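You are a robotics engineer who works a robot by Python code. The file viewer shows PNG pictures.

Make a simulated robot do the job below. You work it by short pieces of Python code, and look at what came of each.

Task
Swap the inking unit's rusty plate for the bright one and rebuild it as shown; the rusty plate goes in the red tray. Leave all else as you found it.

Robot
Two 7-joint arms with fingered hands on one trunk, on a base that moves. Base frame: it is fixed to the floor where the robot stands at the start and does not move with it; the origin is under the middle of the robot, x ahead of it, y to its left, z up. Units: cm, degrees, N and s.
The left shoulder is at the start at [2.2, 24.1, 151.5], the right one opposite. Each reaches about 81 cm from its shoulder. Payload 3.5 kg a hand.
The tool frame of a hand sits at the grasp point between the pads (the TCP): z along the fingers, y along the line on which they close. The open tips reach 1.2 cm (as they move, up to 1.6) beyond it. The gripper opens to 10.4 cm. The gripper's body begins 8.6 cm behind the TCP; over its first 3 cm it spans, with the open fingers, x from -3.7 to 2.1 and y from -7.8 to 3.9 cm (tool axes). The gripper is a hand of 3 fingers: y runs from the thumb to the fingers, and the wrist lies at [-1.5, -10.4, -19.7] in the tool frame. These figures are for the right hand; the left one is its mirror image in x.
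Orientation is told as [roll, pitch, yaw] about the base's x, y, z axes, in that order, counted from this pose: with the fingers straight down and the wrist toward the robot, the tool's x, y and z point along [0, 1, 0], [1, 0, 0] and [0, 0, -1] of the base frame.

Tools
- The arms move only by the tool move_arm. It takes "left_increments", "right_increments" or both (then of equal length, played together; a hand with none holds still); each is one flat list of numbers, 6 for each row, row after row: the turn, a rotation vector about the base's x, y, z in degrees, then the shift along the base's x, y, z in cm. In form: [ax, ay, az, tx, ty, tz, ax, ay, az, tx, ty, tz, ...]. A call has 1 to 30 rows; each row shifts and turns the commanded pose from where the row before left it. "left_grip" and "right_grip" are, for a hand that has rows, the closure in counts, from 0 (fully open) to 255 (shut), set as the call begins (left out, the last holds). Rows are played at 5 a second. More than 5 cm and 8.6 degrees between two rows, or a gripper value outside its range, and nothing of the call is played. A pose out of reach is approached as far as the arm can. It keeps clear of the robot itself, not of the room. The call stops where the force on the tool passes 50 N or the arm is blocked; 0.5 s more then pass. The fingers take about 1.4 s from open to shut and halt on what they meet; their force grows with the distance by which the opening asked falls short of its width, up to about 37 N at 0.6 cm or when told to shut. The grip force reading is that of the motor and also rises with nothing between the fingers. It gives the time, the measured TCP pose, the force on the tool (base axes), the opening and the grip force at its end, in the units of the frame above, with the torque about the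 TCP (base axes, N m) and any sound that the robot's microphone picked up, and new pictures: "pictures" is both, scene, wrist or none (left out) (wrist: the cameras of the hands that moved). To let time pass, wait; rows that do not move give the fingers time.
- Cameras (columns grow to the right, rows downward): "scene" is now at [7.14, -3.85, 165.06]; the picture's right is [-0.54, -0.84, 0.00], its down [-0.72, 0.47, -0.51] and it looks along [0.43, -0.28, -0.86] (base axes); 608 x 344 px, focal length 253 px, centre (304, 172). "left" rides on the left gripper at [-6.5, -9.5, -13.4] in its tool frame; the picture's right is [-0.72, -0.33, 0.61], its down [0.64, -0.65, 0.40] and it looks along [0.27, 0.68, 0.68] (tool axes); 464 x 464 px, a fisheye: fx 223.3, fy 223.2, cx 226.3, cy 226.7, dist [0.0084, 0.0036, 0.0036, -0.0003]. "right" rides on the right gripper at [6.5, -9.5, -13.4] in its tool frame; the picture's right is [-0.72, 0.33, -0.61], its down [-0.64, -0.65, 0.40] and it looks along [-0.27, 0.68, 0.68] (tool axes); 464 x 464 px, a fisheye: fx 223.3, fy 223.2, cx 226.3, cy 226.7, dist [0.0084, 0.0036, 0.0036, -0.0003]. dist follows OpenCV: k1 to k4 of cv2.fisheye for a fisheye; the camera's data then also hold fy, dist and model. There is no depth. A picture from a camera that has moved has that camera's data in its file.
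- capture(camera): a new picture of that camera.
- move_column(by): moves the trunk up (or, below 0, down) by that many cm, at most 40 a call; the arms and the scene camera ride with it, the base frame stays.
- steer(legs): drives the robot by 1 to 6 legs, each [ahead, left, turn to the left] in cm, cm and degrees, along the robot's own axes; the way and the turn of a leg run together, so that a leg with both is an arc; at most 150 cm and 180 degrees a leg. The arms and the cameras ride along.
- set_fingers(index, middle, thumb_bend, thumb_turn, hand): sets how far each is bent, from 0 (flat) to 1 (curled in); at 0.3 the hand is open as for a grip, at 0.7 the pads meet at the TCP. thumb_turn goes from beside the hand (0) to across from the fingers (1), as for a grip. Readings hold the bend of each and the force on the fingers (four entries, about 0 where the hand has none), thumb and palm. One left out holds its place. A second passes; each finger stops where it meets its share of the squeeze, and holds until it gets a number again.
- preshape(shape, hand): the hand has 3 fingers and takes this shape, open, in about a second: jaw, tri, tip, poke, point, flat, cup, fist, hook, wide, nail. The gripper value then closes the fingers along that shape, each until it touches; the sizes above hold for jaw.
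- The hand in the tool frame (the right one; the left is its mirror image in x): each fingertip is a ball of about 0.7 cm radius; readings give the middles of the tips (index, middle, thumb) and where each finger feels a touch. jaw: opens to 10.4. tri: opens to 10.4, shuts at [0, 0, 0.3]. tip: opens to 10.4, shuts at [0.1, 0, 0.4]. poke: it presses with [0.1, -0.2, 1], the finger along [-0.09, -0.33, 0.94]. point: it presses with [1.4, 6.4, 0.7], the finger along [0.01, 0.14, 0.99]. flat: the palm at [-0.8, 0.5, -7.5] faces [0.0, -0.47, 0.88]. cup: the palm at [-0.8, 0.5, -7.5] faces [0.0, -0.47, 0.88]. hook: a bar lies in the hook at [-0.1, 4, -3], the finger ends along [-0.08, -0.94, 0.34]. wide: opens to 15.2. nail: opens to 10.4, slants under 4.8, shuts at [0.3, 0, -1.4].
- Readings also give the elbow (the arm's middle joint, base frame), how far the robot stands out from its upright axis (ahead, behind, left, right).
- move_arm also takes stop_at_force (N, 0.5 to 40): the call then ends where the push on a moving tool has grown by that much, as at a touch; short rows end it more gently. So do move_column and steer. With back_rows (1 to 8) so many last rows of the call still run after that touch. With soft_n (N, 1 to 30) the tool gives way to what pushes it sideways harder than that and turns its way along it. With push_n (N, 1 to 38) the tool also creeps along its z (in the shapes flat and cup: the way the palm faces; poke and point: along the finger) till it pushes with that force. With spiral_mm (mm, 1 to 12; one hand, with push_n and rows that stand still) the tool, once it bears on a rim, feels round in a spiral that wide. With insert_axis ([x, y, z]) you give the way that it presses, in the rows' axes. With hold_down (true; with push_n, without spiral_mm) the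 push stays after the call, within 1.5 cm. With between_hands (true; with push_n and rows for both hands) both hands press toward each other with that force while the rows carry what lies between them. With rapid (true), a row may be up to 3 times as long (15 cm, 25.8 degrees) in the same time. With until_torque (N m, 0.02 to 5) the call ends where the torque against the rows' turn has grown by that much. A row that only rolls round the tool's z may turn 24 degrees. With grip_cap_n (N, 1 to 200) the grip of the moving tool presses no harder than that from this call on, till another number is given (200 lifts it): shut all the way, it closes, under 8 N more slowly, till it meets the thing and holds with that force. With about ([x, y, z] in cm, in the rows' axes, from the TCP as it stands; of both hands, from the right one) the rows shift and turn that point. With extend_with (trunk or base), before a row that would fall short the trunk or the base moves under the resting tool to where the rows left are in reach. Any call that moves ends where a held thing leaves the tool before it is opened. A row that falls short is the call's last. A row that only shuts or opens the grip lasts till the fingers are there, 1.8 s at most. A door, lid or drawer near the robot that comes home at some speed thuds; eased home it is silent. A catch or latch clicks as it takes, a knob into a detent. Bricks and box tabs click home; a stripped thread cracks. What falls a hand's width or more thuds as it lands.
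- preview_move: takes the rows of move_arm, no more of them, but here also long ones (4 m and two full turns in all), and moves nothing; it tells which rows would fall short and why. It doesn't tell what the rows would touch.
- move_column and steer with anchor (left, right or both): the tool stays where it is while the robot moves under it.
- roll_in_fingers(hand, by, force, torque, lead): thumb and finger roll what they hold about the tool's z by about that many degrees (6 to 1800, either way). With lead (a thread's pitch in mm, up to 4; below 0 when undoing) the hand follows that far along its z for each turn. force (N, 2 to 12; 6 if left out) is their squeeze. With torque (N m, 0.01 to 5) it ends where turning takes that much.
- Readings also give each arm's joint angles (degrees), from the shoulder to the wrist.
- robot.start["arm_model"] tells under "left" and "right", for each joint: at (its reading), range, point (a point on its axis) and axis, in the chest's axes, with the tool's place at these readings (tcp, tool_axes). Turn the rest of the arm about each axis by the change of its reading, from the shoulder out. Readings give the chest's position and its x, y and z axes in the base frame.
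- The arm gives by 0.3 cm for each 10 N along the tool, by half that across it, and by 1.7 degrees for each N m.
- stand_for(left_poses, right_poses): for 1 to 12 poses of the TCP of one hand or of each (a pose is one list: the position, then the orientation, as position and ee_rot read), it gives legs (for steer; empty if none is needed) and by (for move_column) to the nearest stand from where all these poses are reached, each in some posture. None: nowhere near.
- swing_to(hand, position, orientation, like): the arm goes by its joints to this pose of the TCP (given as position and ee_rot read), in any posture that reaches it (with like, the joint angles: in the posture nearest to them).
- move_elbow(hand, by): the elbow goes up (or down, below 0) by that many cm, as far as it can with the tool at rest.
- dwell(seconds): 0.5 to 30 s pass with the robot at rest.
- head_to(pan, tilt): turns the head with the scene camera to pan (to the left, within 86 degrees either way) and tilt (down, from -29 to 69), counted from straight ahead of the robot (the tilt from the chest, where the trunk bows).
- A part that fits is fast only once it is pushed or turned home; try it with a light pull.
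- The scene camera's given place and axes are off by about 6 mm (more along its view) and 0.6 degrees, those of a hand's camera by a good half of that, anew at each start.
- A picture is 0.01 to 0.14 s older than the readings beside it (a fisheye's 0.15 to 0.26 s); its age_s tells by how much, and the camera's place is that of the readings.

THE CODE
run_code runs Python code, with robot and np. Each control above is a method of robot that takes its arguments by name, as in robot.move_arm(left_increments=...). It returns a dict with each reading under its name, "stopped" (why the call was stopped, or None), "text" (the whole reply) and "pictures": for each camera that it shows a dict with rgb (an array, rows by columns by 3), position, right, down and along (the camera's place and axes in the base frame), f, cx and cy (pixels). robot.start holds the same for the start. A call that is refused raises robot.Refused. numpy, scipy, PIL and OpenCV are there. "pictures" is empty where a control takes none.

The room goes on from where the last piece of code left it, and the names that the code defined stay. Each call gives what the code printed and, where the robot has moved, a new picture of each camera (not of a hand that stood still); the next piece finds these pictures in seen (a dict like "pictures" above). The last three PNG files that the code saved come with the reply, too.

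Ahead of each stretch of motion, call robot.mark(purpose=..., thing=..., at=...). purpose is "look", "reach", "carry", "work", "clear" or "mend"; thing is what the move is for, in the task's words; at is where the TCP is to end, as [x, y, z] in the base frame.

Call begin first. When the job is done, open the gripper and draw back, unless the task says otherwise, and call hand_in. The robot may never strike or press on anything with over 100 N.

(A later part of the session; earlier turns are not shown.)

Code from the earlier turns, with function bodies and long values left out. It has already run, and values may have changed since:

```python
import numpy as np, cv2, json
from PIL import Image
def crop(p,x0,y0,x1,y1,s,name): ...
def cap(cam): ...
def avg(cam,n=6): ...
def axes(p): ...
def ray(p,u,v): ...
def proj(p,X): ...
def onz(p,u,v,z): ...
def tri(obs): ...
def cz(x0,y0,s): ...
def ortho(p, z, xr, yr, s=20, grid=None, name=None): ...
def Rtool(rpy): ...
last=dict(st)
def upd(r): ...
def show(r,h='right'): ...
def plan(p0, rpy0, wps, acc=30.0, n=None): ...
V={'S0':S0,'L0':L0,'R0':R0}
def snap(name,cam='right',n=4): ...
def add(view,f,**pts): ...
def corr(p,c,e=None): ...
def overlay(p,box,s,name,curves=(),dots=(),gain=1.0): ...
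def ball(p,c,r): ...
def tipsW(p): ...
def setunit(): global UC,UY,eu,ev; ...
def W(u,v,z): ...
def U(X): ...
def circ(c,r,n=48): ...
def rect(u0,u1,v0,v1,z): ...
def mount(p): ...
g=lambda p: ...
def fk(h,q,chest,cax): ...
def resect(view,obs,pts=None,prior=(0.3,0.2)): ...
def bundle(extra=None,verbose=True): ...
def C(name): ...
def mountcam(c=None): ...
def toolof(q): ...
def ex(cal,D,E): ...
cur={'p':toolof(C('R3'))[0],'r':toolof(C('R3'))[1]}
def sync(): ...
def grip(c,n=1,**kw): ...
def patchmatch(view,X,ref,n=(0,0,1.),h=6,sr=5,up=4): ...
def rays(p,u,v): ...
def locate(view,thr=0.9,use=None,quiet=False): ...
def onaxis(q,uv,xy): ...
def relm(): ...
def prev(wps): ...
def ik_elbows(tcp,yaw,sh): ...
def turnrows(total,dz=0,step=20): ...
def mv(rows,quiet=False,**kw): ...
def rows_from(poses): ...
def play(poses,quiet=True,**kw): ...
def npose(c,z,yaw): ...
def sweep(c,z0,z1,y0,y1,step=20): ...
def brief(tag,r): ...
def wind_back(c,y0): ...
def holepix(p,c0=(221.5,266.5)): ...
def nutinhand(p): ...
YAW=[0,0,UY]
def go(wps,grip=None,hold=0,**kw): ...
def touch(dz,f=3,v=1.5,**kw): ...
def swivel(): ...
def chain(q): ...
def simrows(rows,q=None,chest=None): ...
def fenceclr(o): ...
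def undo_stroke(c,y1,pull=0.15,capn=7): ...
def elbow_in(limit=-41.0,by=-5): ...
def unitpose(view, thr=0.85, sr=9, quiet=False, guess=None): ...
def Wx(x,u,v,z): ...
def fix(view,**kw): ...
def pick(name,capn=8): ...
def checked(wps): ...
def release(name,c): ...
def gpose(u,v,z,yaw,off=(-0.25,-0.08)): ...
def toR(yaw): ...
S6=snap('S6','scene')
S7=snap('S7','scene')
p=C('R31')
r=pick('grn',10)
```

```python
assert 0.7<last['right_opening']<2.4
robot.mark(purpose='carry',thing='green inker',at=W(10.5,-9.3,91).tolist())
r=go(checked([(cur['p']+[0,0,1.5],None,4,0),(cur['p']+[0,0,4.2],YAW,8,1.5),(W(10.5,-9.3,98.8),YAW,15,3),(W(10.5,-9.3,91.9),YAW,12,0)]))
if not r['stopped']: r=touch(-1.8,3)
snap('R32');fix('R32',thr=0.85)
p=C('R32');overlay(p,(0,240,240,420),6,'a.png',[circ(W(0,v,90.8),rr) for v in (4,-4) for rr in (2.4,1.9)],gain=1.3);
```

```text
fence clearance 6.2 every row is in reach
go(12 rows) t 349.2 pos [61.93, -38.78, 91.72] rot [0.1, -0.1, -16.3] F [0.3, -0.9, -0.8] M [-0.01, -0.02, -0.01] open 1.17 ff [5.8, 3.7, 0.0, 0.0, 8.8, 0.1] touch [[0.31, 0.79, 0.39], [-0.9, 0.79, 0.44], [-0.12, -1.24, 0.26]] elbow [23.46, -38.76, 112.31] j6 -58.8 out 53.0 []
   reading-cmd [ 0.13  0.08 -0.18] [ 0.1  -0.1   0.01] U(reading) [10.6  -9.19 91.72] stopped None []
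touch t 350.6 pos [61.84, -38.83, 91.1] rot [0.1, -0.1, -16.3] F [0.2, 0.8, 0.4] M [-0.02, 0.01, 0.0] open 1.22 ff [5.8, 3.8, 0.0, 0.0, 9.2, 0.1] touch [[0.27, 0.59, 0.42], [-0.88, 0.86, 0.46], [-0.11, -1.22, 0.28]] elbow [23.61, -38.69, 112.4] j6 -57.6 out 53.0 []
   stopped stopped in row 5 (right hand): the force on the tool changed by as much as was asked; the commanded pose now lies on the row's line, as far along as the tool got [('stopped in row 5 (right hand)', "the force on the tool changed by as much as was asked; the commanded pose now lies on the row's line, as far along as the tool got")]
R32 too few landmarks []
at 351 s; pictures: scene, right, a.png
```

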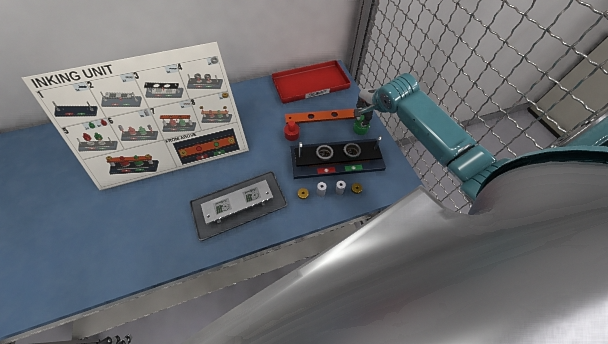

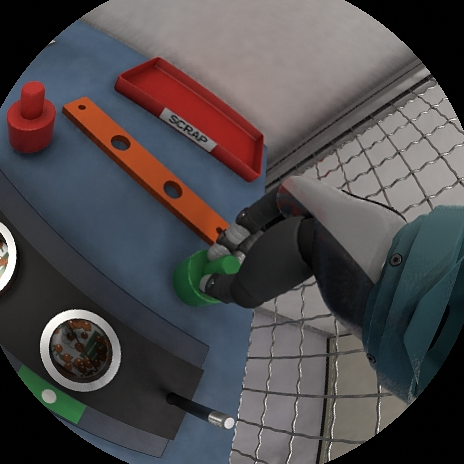

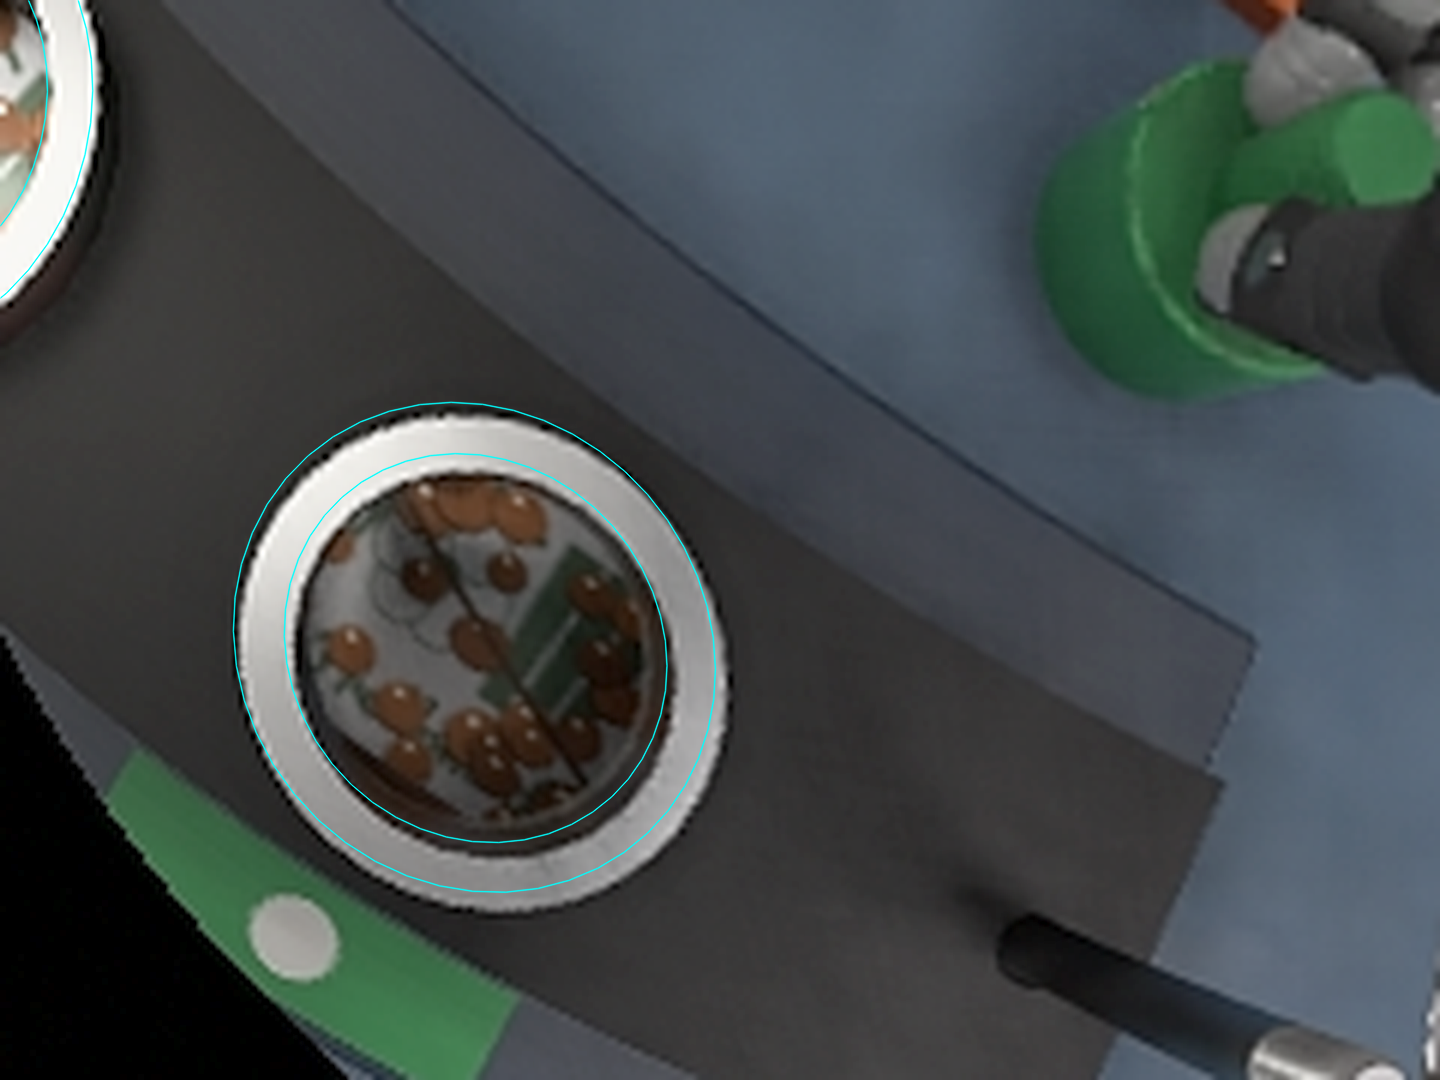

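```python
cur['p'][:2]=(cur['p'][:2]+W(10.5,-9.3,0)[:2])/2;cur['r']=np.array([0.05,0,UY])
robot.mark(purpose='clear',thing='green inker',at=W(10.5,-9.3,97).tolist())
release('grn',150)
robot.mark(purpose='reach',thing='right ring',at=gpose(0,-4.05,90.9,UY).tolist())
r=go(checked([(np.r_[cur['p'][:2],96.5],YAW,14,2.5),(gpose(0,-4.05,96.5,UY),YAW,16,2.5),(gpose(0,-4.05,92.5,UY),None,8,0)]),hold=2,grip=100)
snap('R33');fix('R33',thr=0.85)
p=C('R33');overlay(p,(90,170,290,350),7,'a.png',[circ(W(0,v,90.8),rr) for v in (4,-4.05) for rr in (2.4,1.9)]+[rect(-2.95,2.95,-12.5,12.5,89.95)],gain=1.3);
```

```text
released grn 4.0 [-0.08, 0.32, 0.32] []
fence clearance 7.0 every row is in reach
go(12 rows) t 354.6 pos [53.38, -30.81, 92.51] rot [0.1, -0.1, -16.3] F [-0.18, 0.22, 0.06] M [-0.02, -0.07, 0.0] open 6.38 ff [0.0, 0.0, 0.0, 0.0, 0.0, 0.1] touch None elbow [15.97, -36.83, 110.55] j6 -68.2 out 45.5 []
   reading-cmd [ 0.03 -0.16  0.01] [ 0.1  -0.1   0.01] U(reading) [ 0.16 -3.94 92.51] stopped None []
R33 n 10 (labels 10) rms 0.55 U [ 0.09 -3.88 92.47] rpy [  0.08  -0.03 -16.23] | minus reading [-0.05  0.08 -0.04] [-0.02  0.07  0.07] | minus cmd [-0.01 -0.08 -0.03]
at 355 s; pictures: scene, right, a.png
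```

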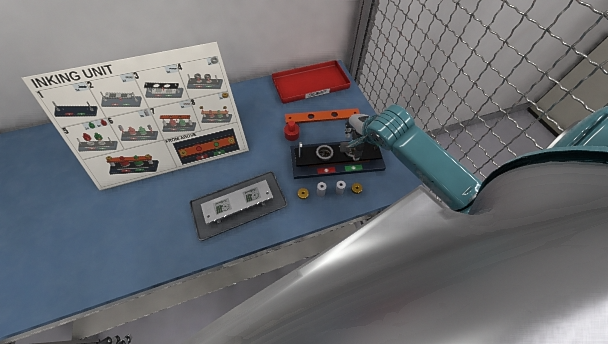

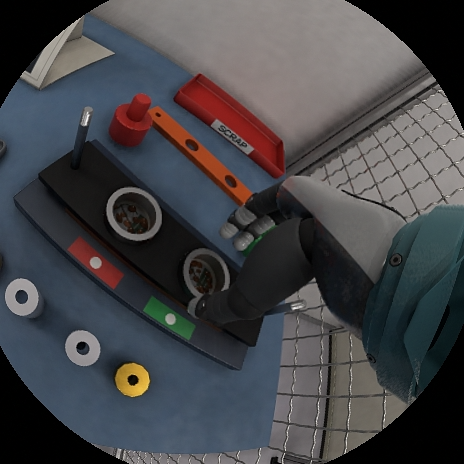

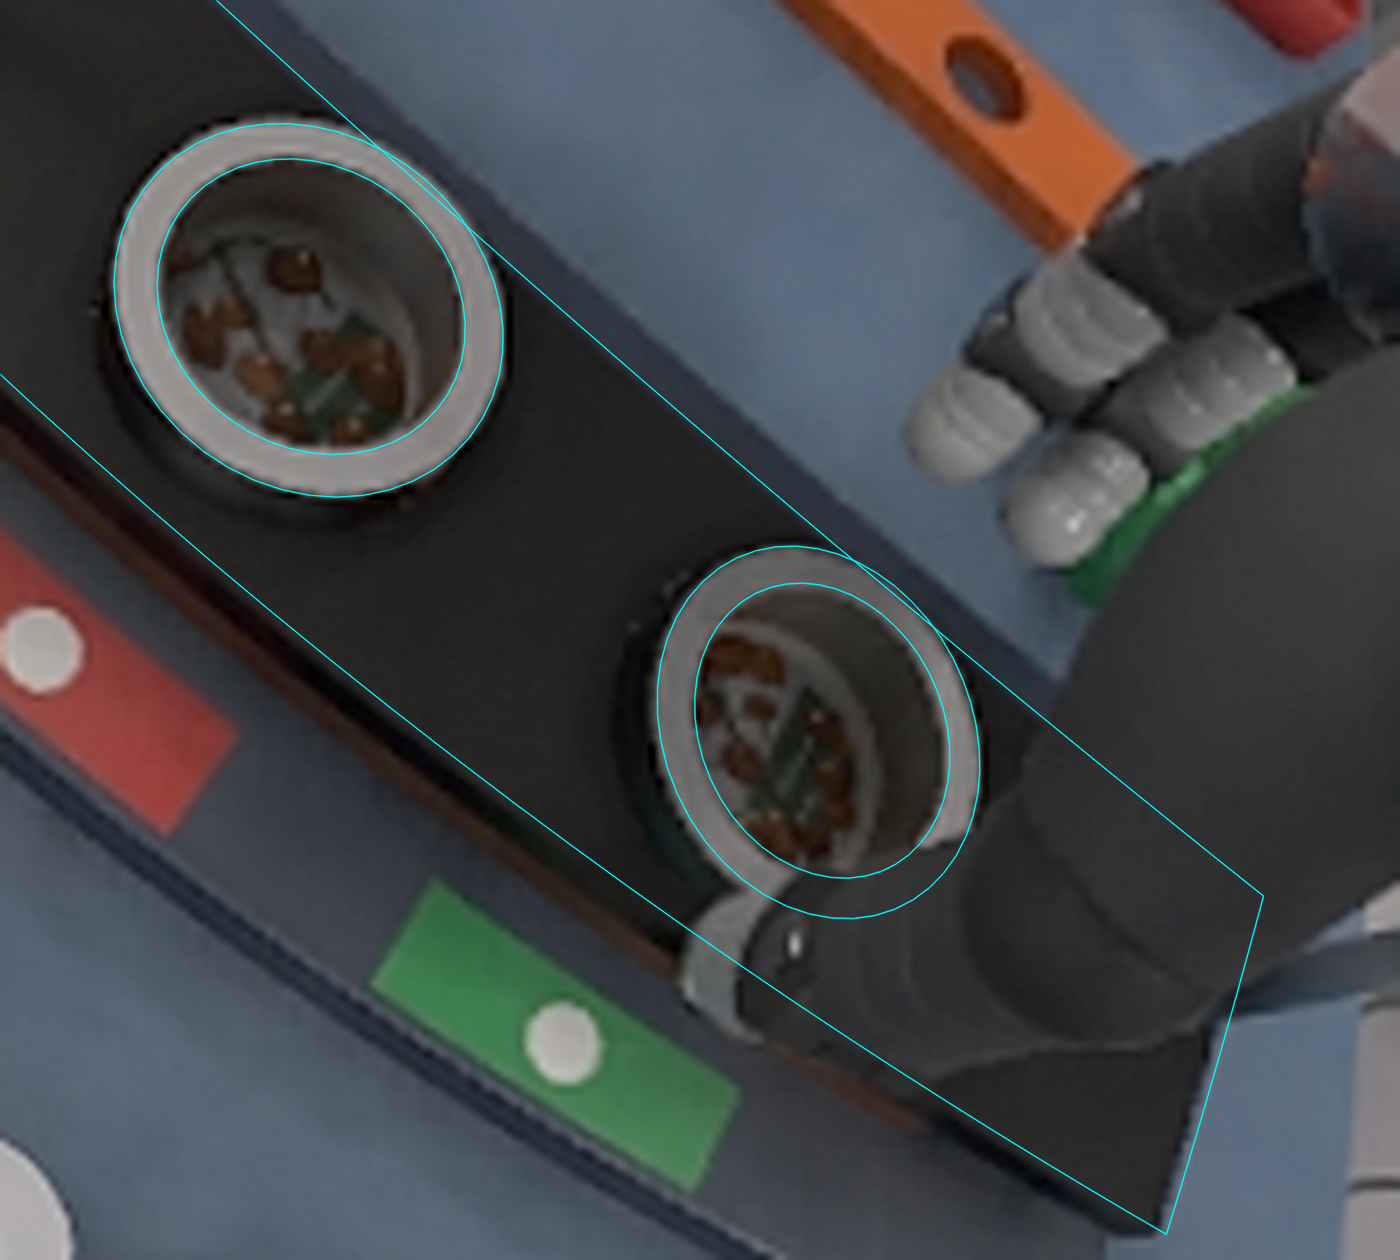

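```python
r=go([(gpose(0,-4.05,90.85,UY,(-0.2,-0.12)),YAW,4,0)])
r=pick('ringG',10);locate('Rg_ringG',thr=0.85)
assert 3.7<r['right_opening']<4.9
robot.mark(purpose='carry',thing='right ring',at=(cur['p']+[0,0,3]).tolist())
r=go([(cur['p']+[0,0,3.0],None,2.5,0)],hold=2,stop_at_force=10)
snap('R34');locate('R34',thr=0.85)
ims=[overlay(C(k),(160,210,280,330),6,None,[],gain=1.5) for k in ('Rg_ringG','R34')];Image.fromarray(np.hstack(ims)).save('a.png')
```

```text
go(3 rows) t 355.7 pos [53.53, -30.63, 90.72] rot [0.1, -0.1, -16.4] F [0.4, -0.9, -0.3] M [0.01, 0.01, 0.01] open 6.38 ff [0.0, 0.1, 0.1, 0.0, 0.0, 0.1] touch None elbow [15.75, -36.5, 110.13] j6 -65.4 out 44.8 []
   reading-cmd [ 0.16  0.08 -0.13] [ 0.1  -0.1  -0.09] U(reading) [ 0.25 -3.73 90.72] stopped None []
grip ringG t 357.1 pos [53.59, -30.72, 90.9] rot [0.0, -0.2, -16.3] F [0.17, -0.11, 0.79] M [-0.02, -0.08, 0.0] open 4.15 ff [3.7, 0.3, 0.0, 0.0, 0.8, 0.1] touch [[0.72, 2.43, 1.01], [-1.58, 2.57, 1.2], [-0.17, -2.72, 0.27]] elbow [15.92, -36.36, 110.42] j6 -65.3 out 44.9 []
   tips [[0.56, 2.48, 0.48], [-1.11, 2.83, 0.51], [-0.02, -3.39, 0.25]]
Rg_ringG n 10 (labels 10) rms 0.78 U [ 0.26 -3.75 90.9 ] rpy [  0.1   -0.26 -16.19] | minus reading [-0.06  0.07  0.  ] [ 0.1  -0.06  0.11] | minus cmd [0.16 0.06 0.05]
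go(9 rows) t 359.0 pos [53.39, -30.69, 93.83] rot [0.1, -0.1, -16.4] F [-0.03, 0.34, -0.8] M [0.0, -0.02, -0.01] open 3.86 ff [6.8, 3.3, 0.0, 0.0, 9.5, 0.0] touch [[0.52, 1.86, 0.46], [-0.99, 2.03, 0.37], [-0.08, -2.61, 0.34]] elbow [16.21, -37.02, 110.21] j6 -70.8 out 45.8 []
   reading-cmd [ 0.02  0.02 -0.02] [ 0.1  -0.1  -0.09] U(reading) [ 0.13 -3.83 93.83] stopped None []
R34 n 10 (labels 10) rms 0.59 U [ 0.07 -3.83 93.73] rpy [  0.1   -0.07 -16.27] | minus reading [-0.06  0.01 -0.1 ] [0.   0.03 0.13] | minus cmd [-0.04  0.03 -0.12]
at 359 s; pictures: scene, right, a.png
```

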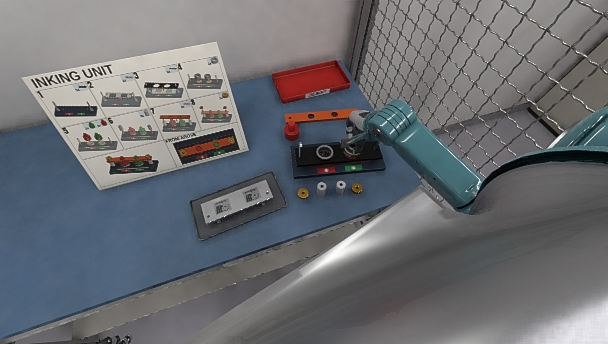

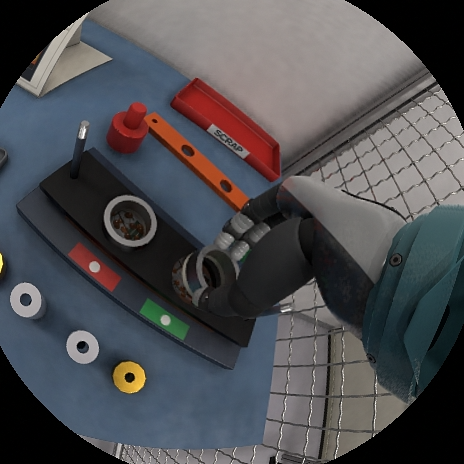

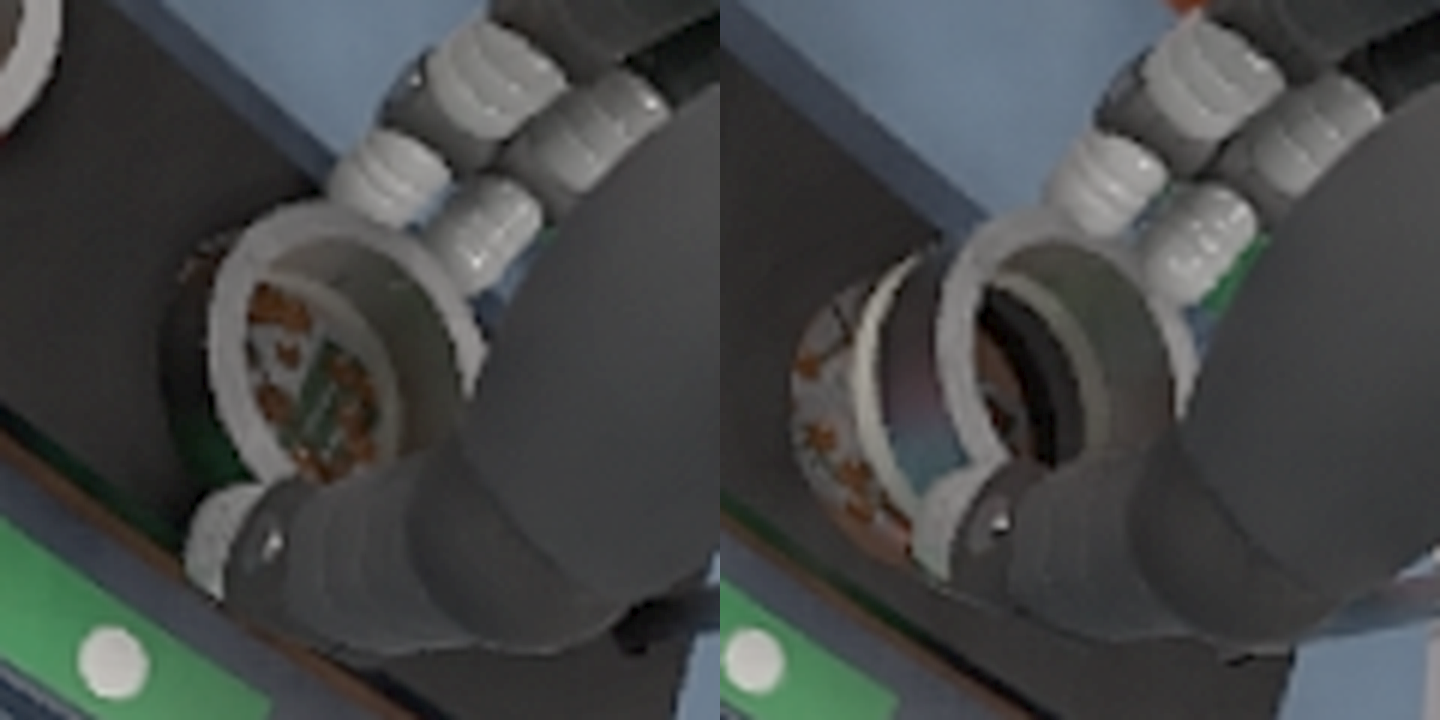

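```python
robot.mark(purpose='carry',thing='right ring',at=W(10.7,-2.8,88.5).tolist())
r=go(checked([(W(10.7,-2.8,94),YAW,12,2.5),(W(10.7,-2.8,89.4),YAW,10,0)]))
if not r['stopped']: r=touch(-1.8,2.5)
snap('R35');crop(V['R35'],110,160,330,360,5,'a.png')
```

```text
fence clearance 9.5 every row is in reach
go(8 rows) t 361.1 pos [63.87, -32.72, 89.34] rot [0.1, -0.1, -16.3] F [0.8, 0.7, -1.0] M [0.0, 0.03, 0.02] open 3.86 ff [6.7, 3.3, 0.0, 0.0, 9.4, 0.0] touch [[0.49, 1.87, 0.37], [-1.02, 1.94, 0.41], [-0.09, -2.54, 0.41]] elbow [25.55, -34.89, 110.57] j6 -59.2 out 47.6 []
   reading-cmd [ 0.05 -0.05 -0.06] [ 0.1  -0.1   0.01] U(reading) [10.76 -2.83 89.34] stopped None []
touch t 362.9 pos [63.95, -32.52, 88.16] rot [0.1, -0.2, -16.3] F [0.9, 0.0, -0.5] M [0.0, -0.06, -0.03] open 3.77 ff [7.3, 2.8, 0.1, 0.0, 9.5, 0.0] touch [[0.49, 1.94, 0.41], [-1.06, 1.99, 0.34], [0.0, -2.59, 0.27]] elbow [25.91, -34.48, 110.5] j6 -57.2 out 47.6 []
   stopped stopped in row 6 (right hand): the force on the tool changed by as much as was asked; the commanded pose now lies on the row's line, as far along as the tool got [('stopped in row 6 (right hand)', "the force on the tool changed by as much as was asked; the commanded pose now lies on the row's line, as far along as the tool got")]
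at 363 s; pictures: scene, right, a.png
```

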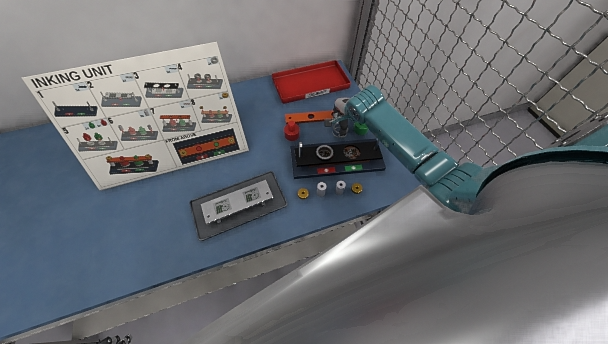

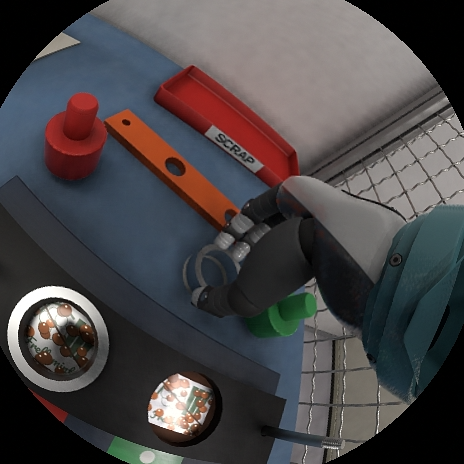

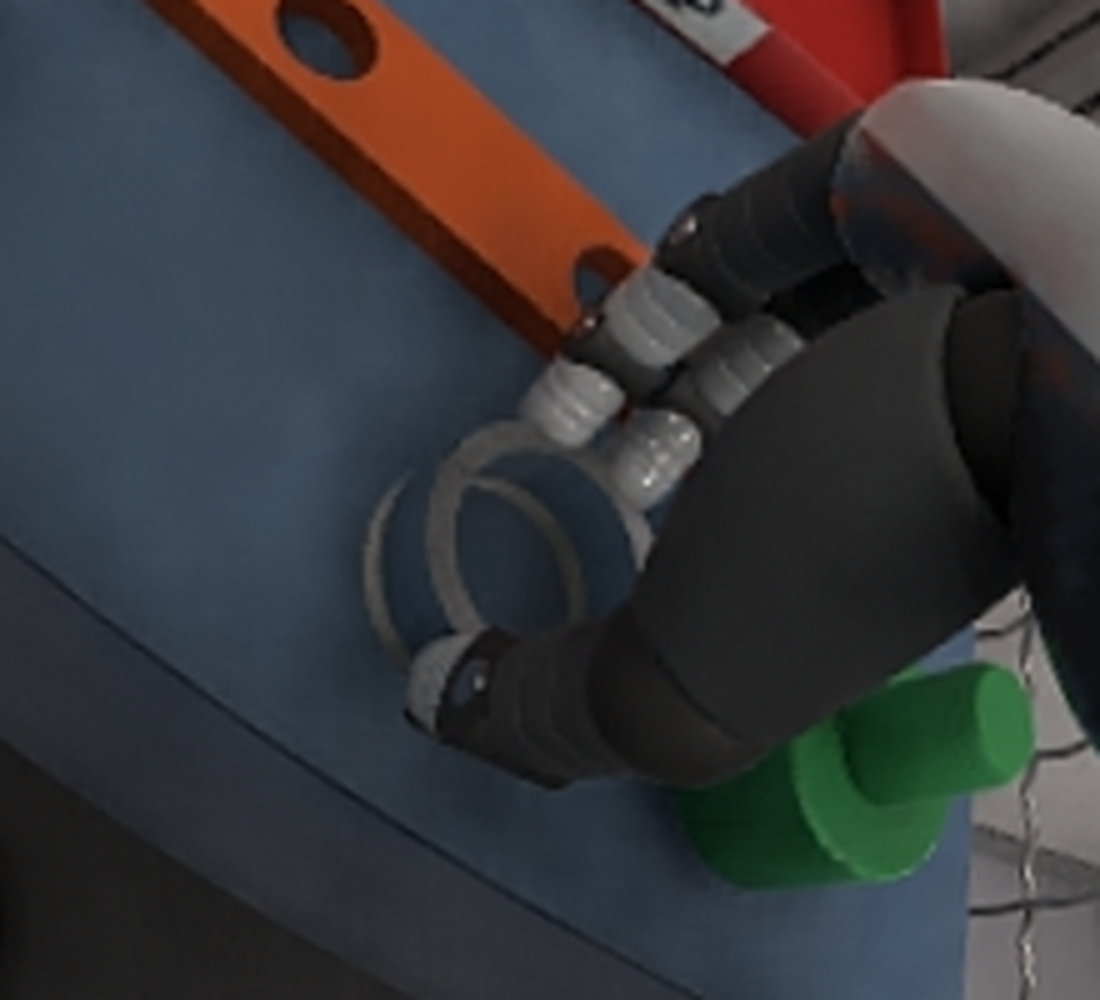

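```python
robot.mark(purpose='clear',thing='right ring',at=W(10.7,-2.8,93).tolist())
release('ringG',100)
robot.mark(purpose='reach',thing='left ring',at=gpose(0,4,90.9,UY).tolist())
r=go(checked([(np.r_[cur['p'][:2],94.5],YAW,14,2.5),(gpose(0,4,94.5,UY,(-0.2,-0.15)),YAW,16,2),(gpose(0,4,90.95,UY,(-0.2,-0.15)),None,6,0)]),hold=2)
snap('R36');fix('R36',thr=0.85)
p=C('R36');overlay(p,(140,190,320,370),7,'a.png',[circ(W(0,v,90.8),rr) for v in (4,) for rr in (2.4,1.9)]+[rect(-2.95,2.95,-12.5,12.5,89.9)],gain=1.3);
```

```text
released ringG 6.41 [-0.08, -0.06, 0.37] []
fence clearance 11.7 every row is in reach
go(13 rows) t 366.7 pos [55.66, -23.07, 90.97] rot [0.1, -0.1, -16.4] F [-0.4, -0.51, -0.25] M [0.0, 0.03, 0.0] open 6.46 ff [0.0, 0.1, 0.0, 0.0, 0.0, 0.1] touch None elbow [19.49, -31.78, 108.17] j6 -72.2 out 40.7 []
   reading-cmd [-0.   -0.08  0.02] [ 0.1  -0.1  -0.09] U(reading) [ 0.17  4.13 90.97] stopped None []
R36 n 13 (labels 10) rms 0.62 U [ 0.11  4.16 90.95] rpy [  0.    -0.01 -16.34] | minus reading [-0.05  0.05 -0.02] [-0.1   0.09  0.06] | minus cmd [-0.05 -0.03  0.  ]
at 367 s; pictures: scene, right, a.png
```

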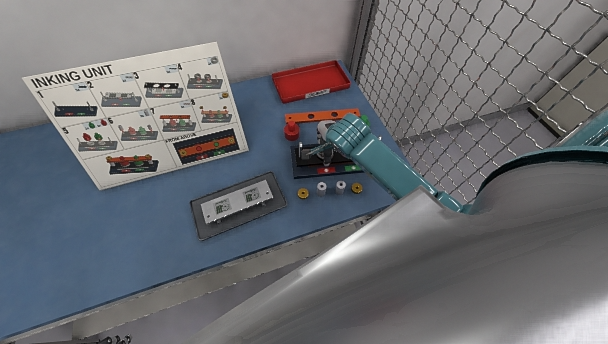

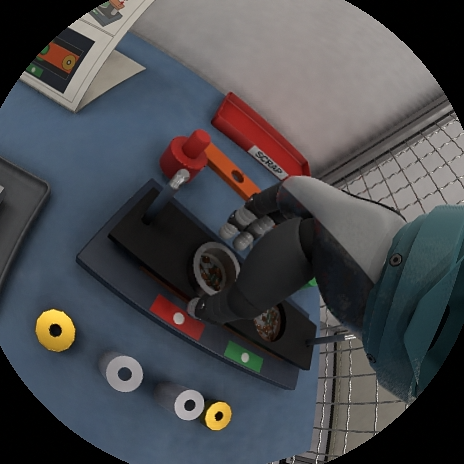

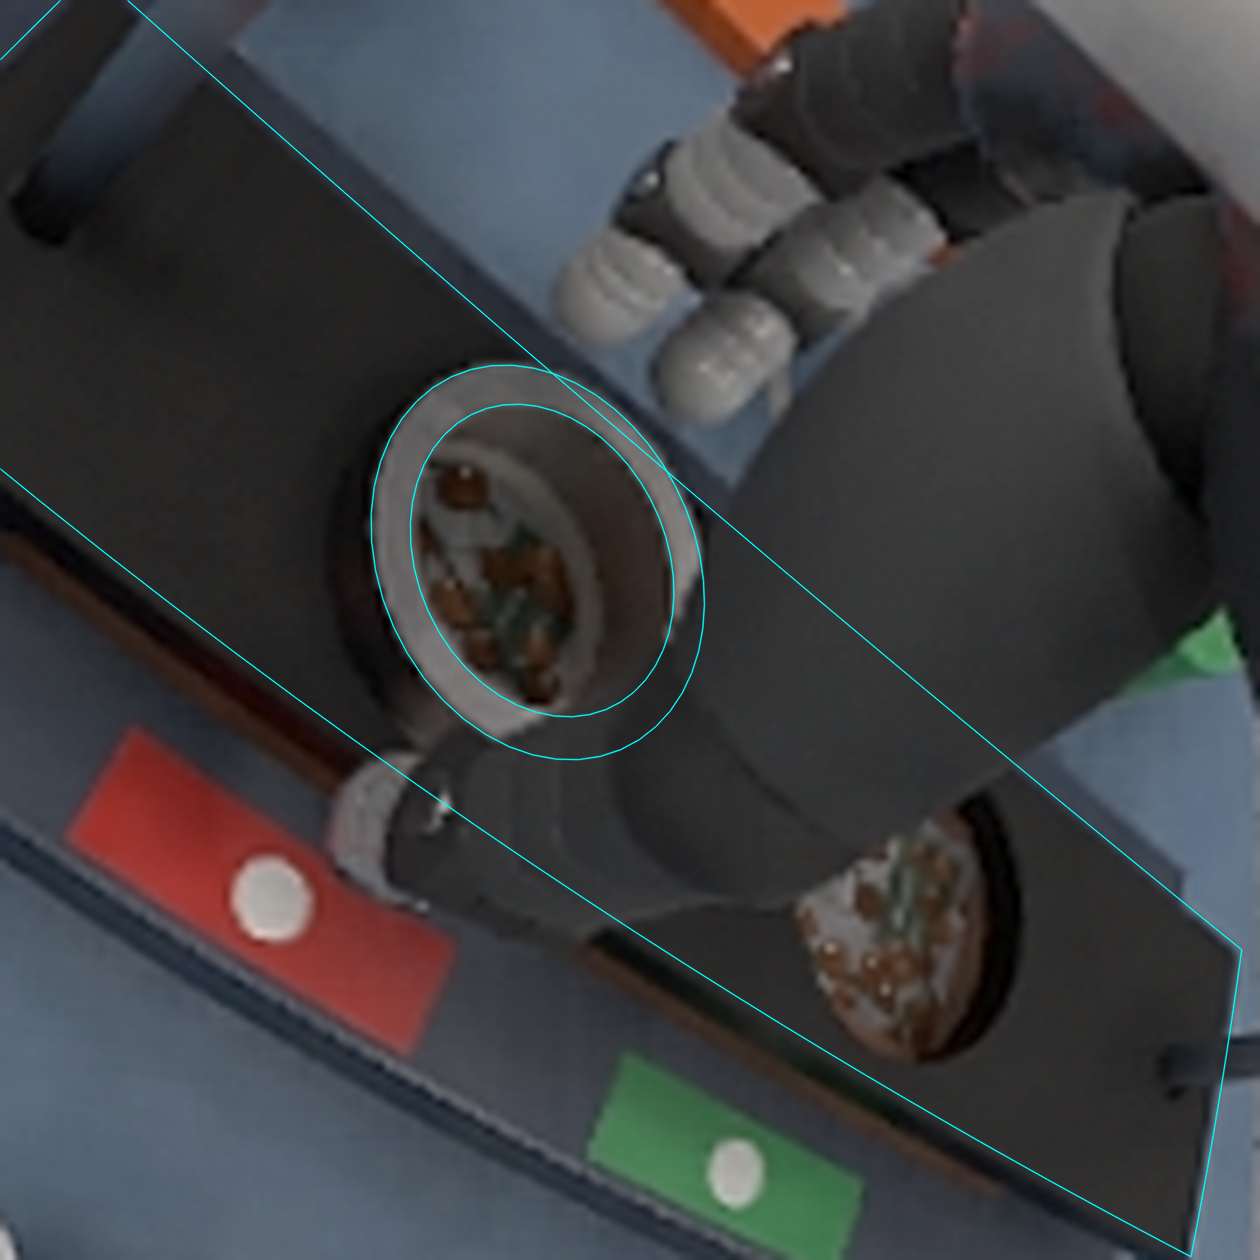

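```python
r=pick('ringR',10)
assert 3.7<r['right_opening']<4.9
robot.mark(purpose='carry',thing='left ring',at=W(10.7,6.2,88.3).tolist())
r=go(checked([(cur['p']+[0,0,1.5],None,2.5,0),(cur['p']+[0,0,3.6],YAW,6,1),(W(10.7,6.2,94),YAW,12,2.5),(W(10.7,6.2,89.1),YAW,10,0)]))
snap('R37a')
if not r['stopped'] and r['right_opening']>3.5: r=touch(-1.5,2.5)
snap('R37');crop(V['R37'],110,160,330,360,5,'a.png')
```

```text
grip ringR t 368.4 pos [55.68, -23.08, 91.01] rot [0.1, -0.2, -16.4] F [0.48, -0.28, 0.31] M [-0.02, -0.01, -0.03] open 3.88 ff [7.1, 2.8, 0.0, 0.0, 8.7, 0.1] touch [[0.5, 2.08, 0.5], [-1.03, 2.01, 0.44], [-0.15, -2.53, 0.3]] elbow [19.03, -31.63, 107.97] j6 -72.2 out 40.7 []
   tips [[0.67, 2.48, 0.42], [-1.17, 2.51, 0.35], [-0.07, -3.09, 0.34]]
fence clearance 14.7 every row is in reach
go(13 rows) t 371.5 pos [66.49, -24.07, 89.33] rot [0.1, -0.1, -16.3] F [0.4, 0.5, -1.0] M [0.01, -0.01, -0.03] open 3.82 ff [6.7, 2.9, 0.1, 0.1, 9.3, 0.0] touch [[0.47, 1.93, 0.42], [-1.04, 1.89, 0.38], [-0.06, -2.56, 0.27]] elbow [28.93, -29.17, 109.85] j6 -63.0 out 39.8 []
   reading-cmd [ 0.14 -0.03  0.23] [ 0.1  -0.1   0.01] U(reading) [10.85  6.21 89.33] stopped None []
touch t 373.0 pos [66.43, -23.99, 88.2] rot [0.1, -0.2, -16.3] F [-0.1, 0.6, 0.8] M [0.0, -0.03, 0.03] open 3.77 ff [7.1, 3.1, 0.1, 0.0, 9.6, 0.1] touch [[0.52, 2.0, 0.37], [-1.0, 1.93, 0.38], [-0.11, -2.58, 0.33]] elbow [28.87, -28.68, 109.44] j6 -61.0 out 39.5 []
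   stopped stopped in row 5 (right hand): the force on the tool changed by as much as was asked; the commanded pose now lies on the row's line, as far along as the tool got [('stopped in row 5 (right hand)', "the force on the tool changed by as much as was asked; the commanded pose now lies on the row's line, as far along as the tool got")]
at 373 s; pictures: scene, right, a.png
```

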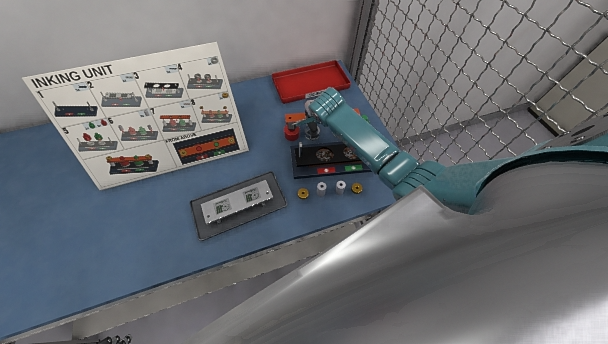

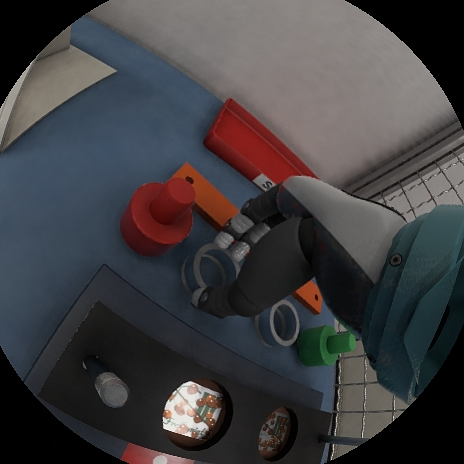

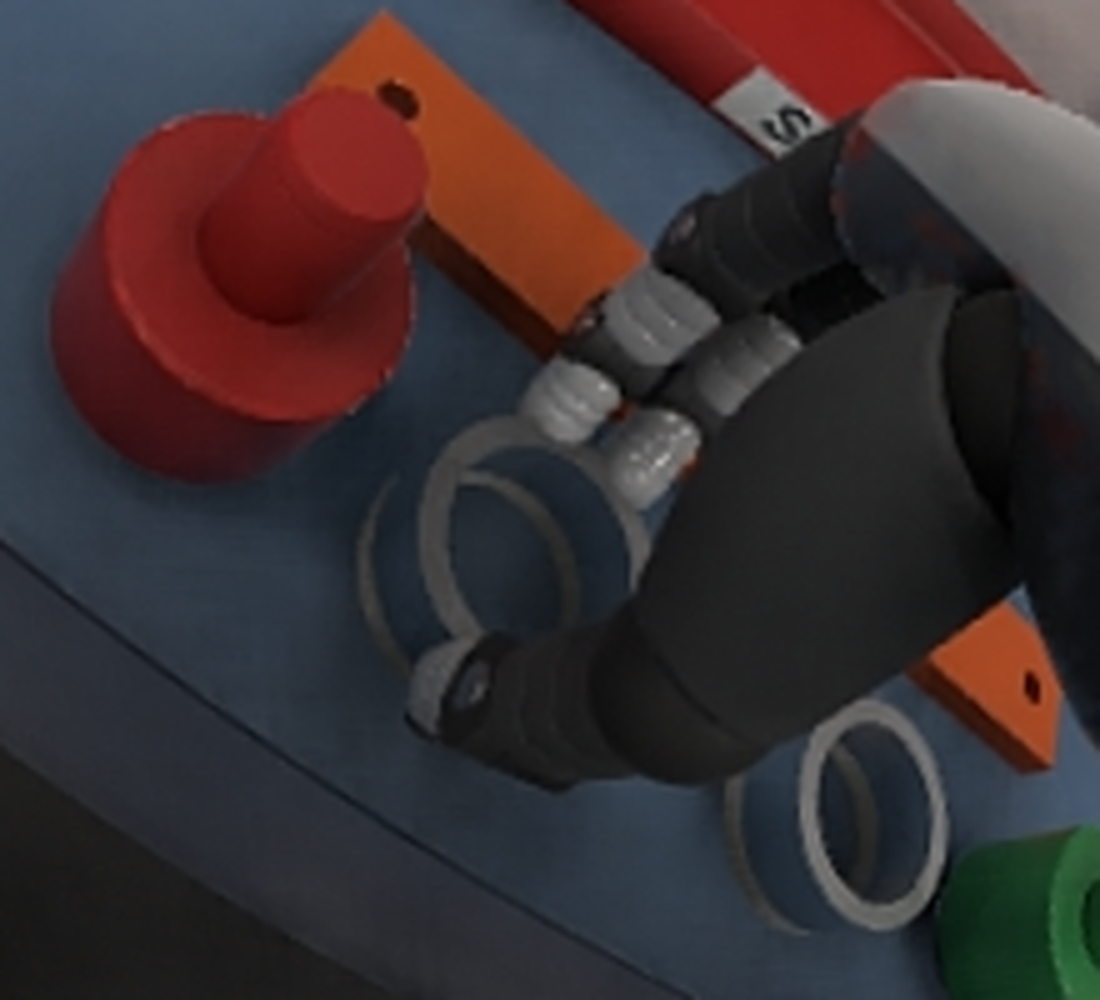

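```python
robot.mark(purpose='clear',thing='left ring',at=W(10.7,6.2,93).tolist())
release('ringR',100)
robot.mark(purpose='reach',thing='black mask',at=W(0.15,0.1,89.95).tolist())
r=go(checked([(np.r_[cur['p'][:2],91],YAW,10,0),(np.r_[cur['p'][:2],94.5],YAW,14,2),(W(0.15,0.1,94.5),YAW,16,2),(W(0.15,0.1,91.8),None,8,0)]),hold=2)
snap('R38');fix('R38',thr=0.85)
p=C('R38');overlay(p,(50,160,330,380),5.5,'a.png',[circ(W(0,v,89.9),2.55) for v in (4,-4)]+[rect(-2.95,2.95,-12.5,12.5,89.9),rect(-2.95,2.95,-12.5,12.5,89.1)[90:],rect(-3,3,-9,9,88.0)[90:]],gain=1.8)
locate('R17',thr=0.8);p=C('R17');overlay(p,(90,60,240,230),8,'b.png',[rect(-2.95,2.95,-12.5,12.5,89.9),rect(-2.95,2.95,-12.5,12.5,89.1)[90:],rect(-3,3,-9,9,88.0)[90:]],gain=2.0);
```

```text
released ringR 6.5 [-0.21, 0.02, 0.06] []
fence clearance 12.2 every row is in reach
go(13 rows) t 377.3 pos [54.7, -26.88, 91.95] rot [0.1, -0.1, -16.3] F [0.19, 0.47, 0.27] M [0.0, 0.03, -0.01] open 6.5 ff [0.1, 0.0, 0.0, 0.1, 0.0, 0.1] touch None elbow [17.54, -34.24, 109.26] j6 -70.7 out 42.9 []
   reading-cmd [0.19 0.05 0.15] [ 0.1  -0.1   0.01] U(reading) [ 0.32  0.2  91.95] stopped None []
R38 n 11 (labels 10) rms 0.8 U [ 0.22  0.16 91.8 ] rpy [  0.01  -0.02 -16.24] | minus reading [-0.1  -0.01 -0.15] [-0.09  0.08  0.06] | minus cmd [ 0.09  0.03 -0.  ]
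R17 n 7 (labels 7) rms 1.69 U [-10.44  -3.59  87.29] rpy [ -0.09   0.07 -16.61] | minus reading [-0.07  0.05 -0.04] [0.01 0.07 0.09] | minus cmd [-11.29  -0.59  -4.51]
at 377 s; pictures: scene, right, a.png, b.png
```

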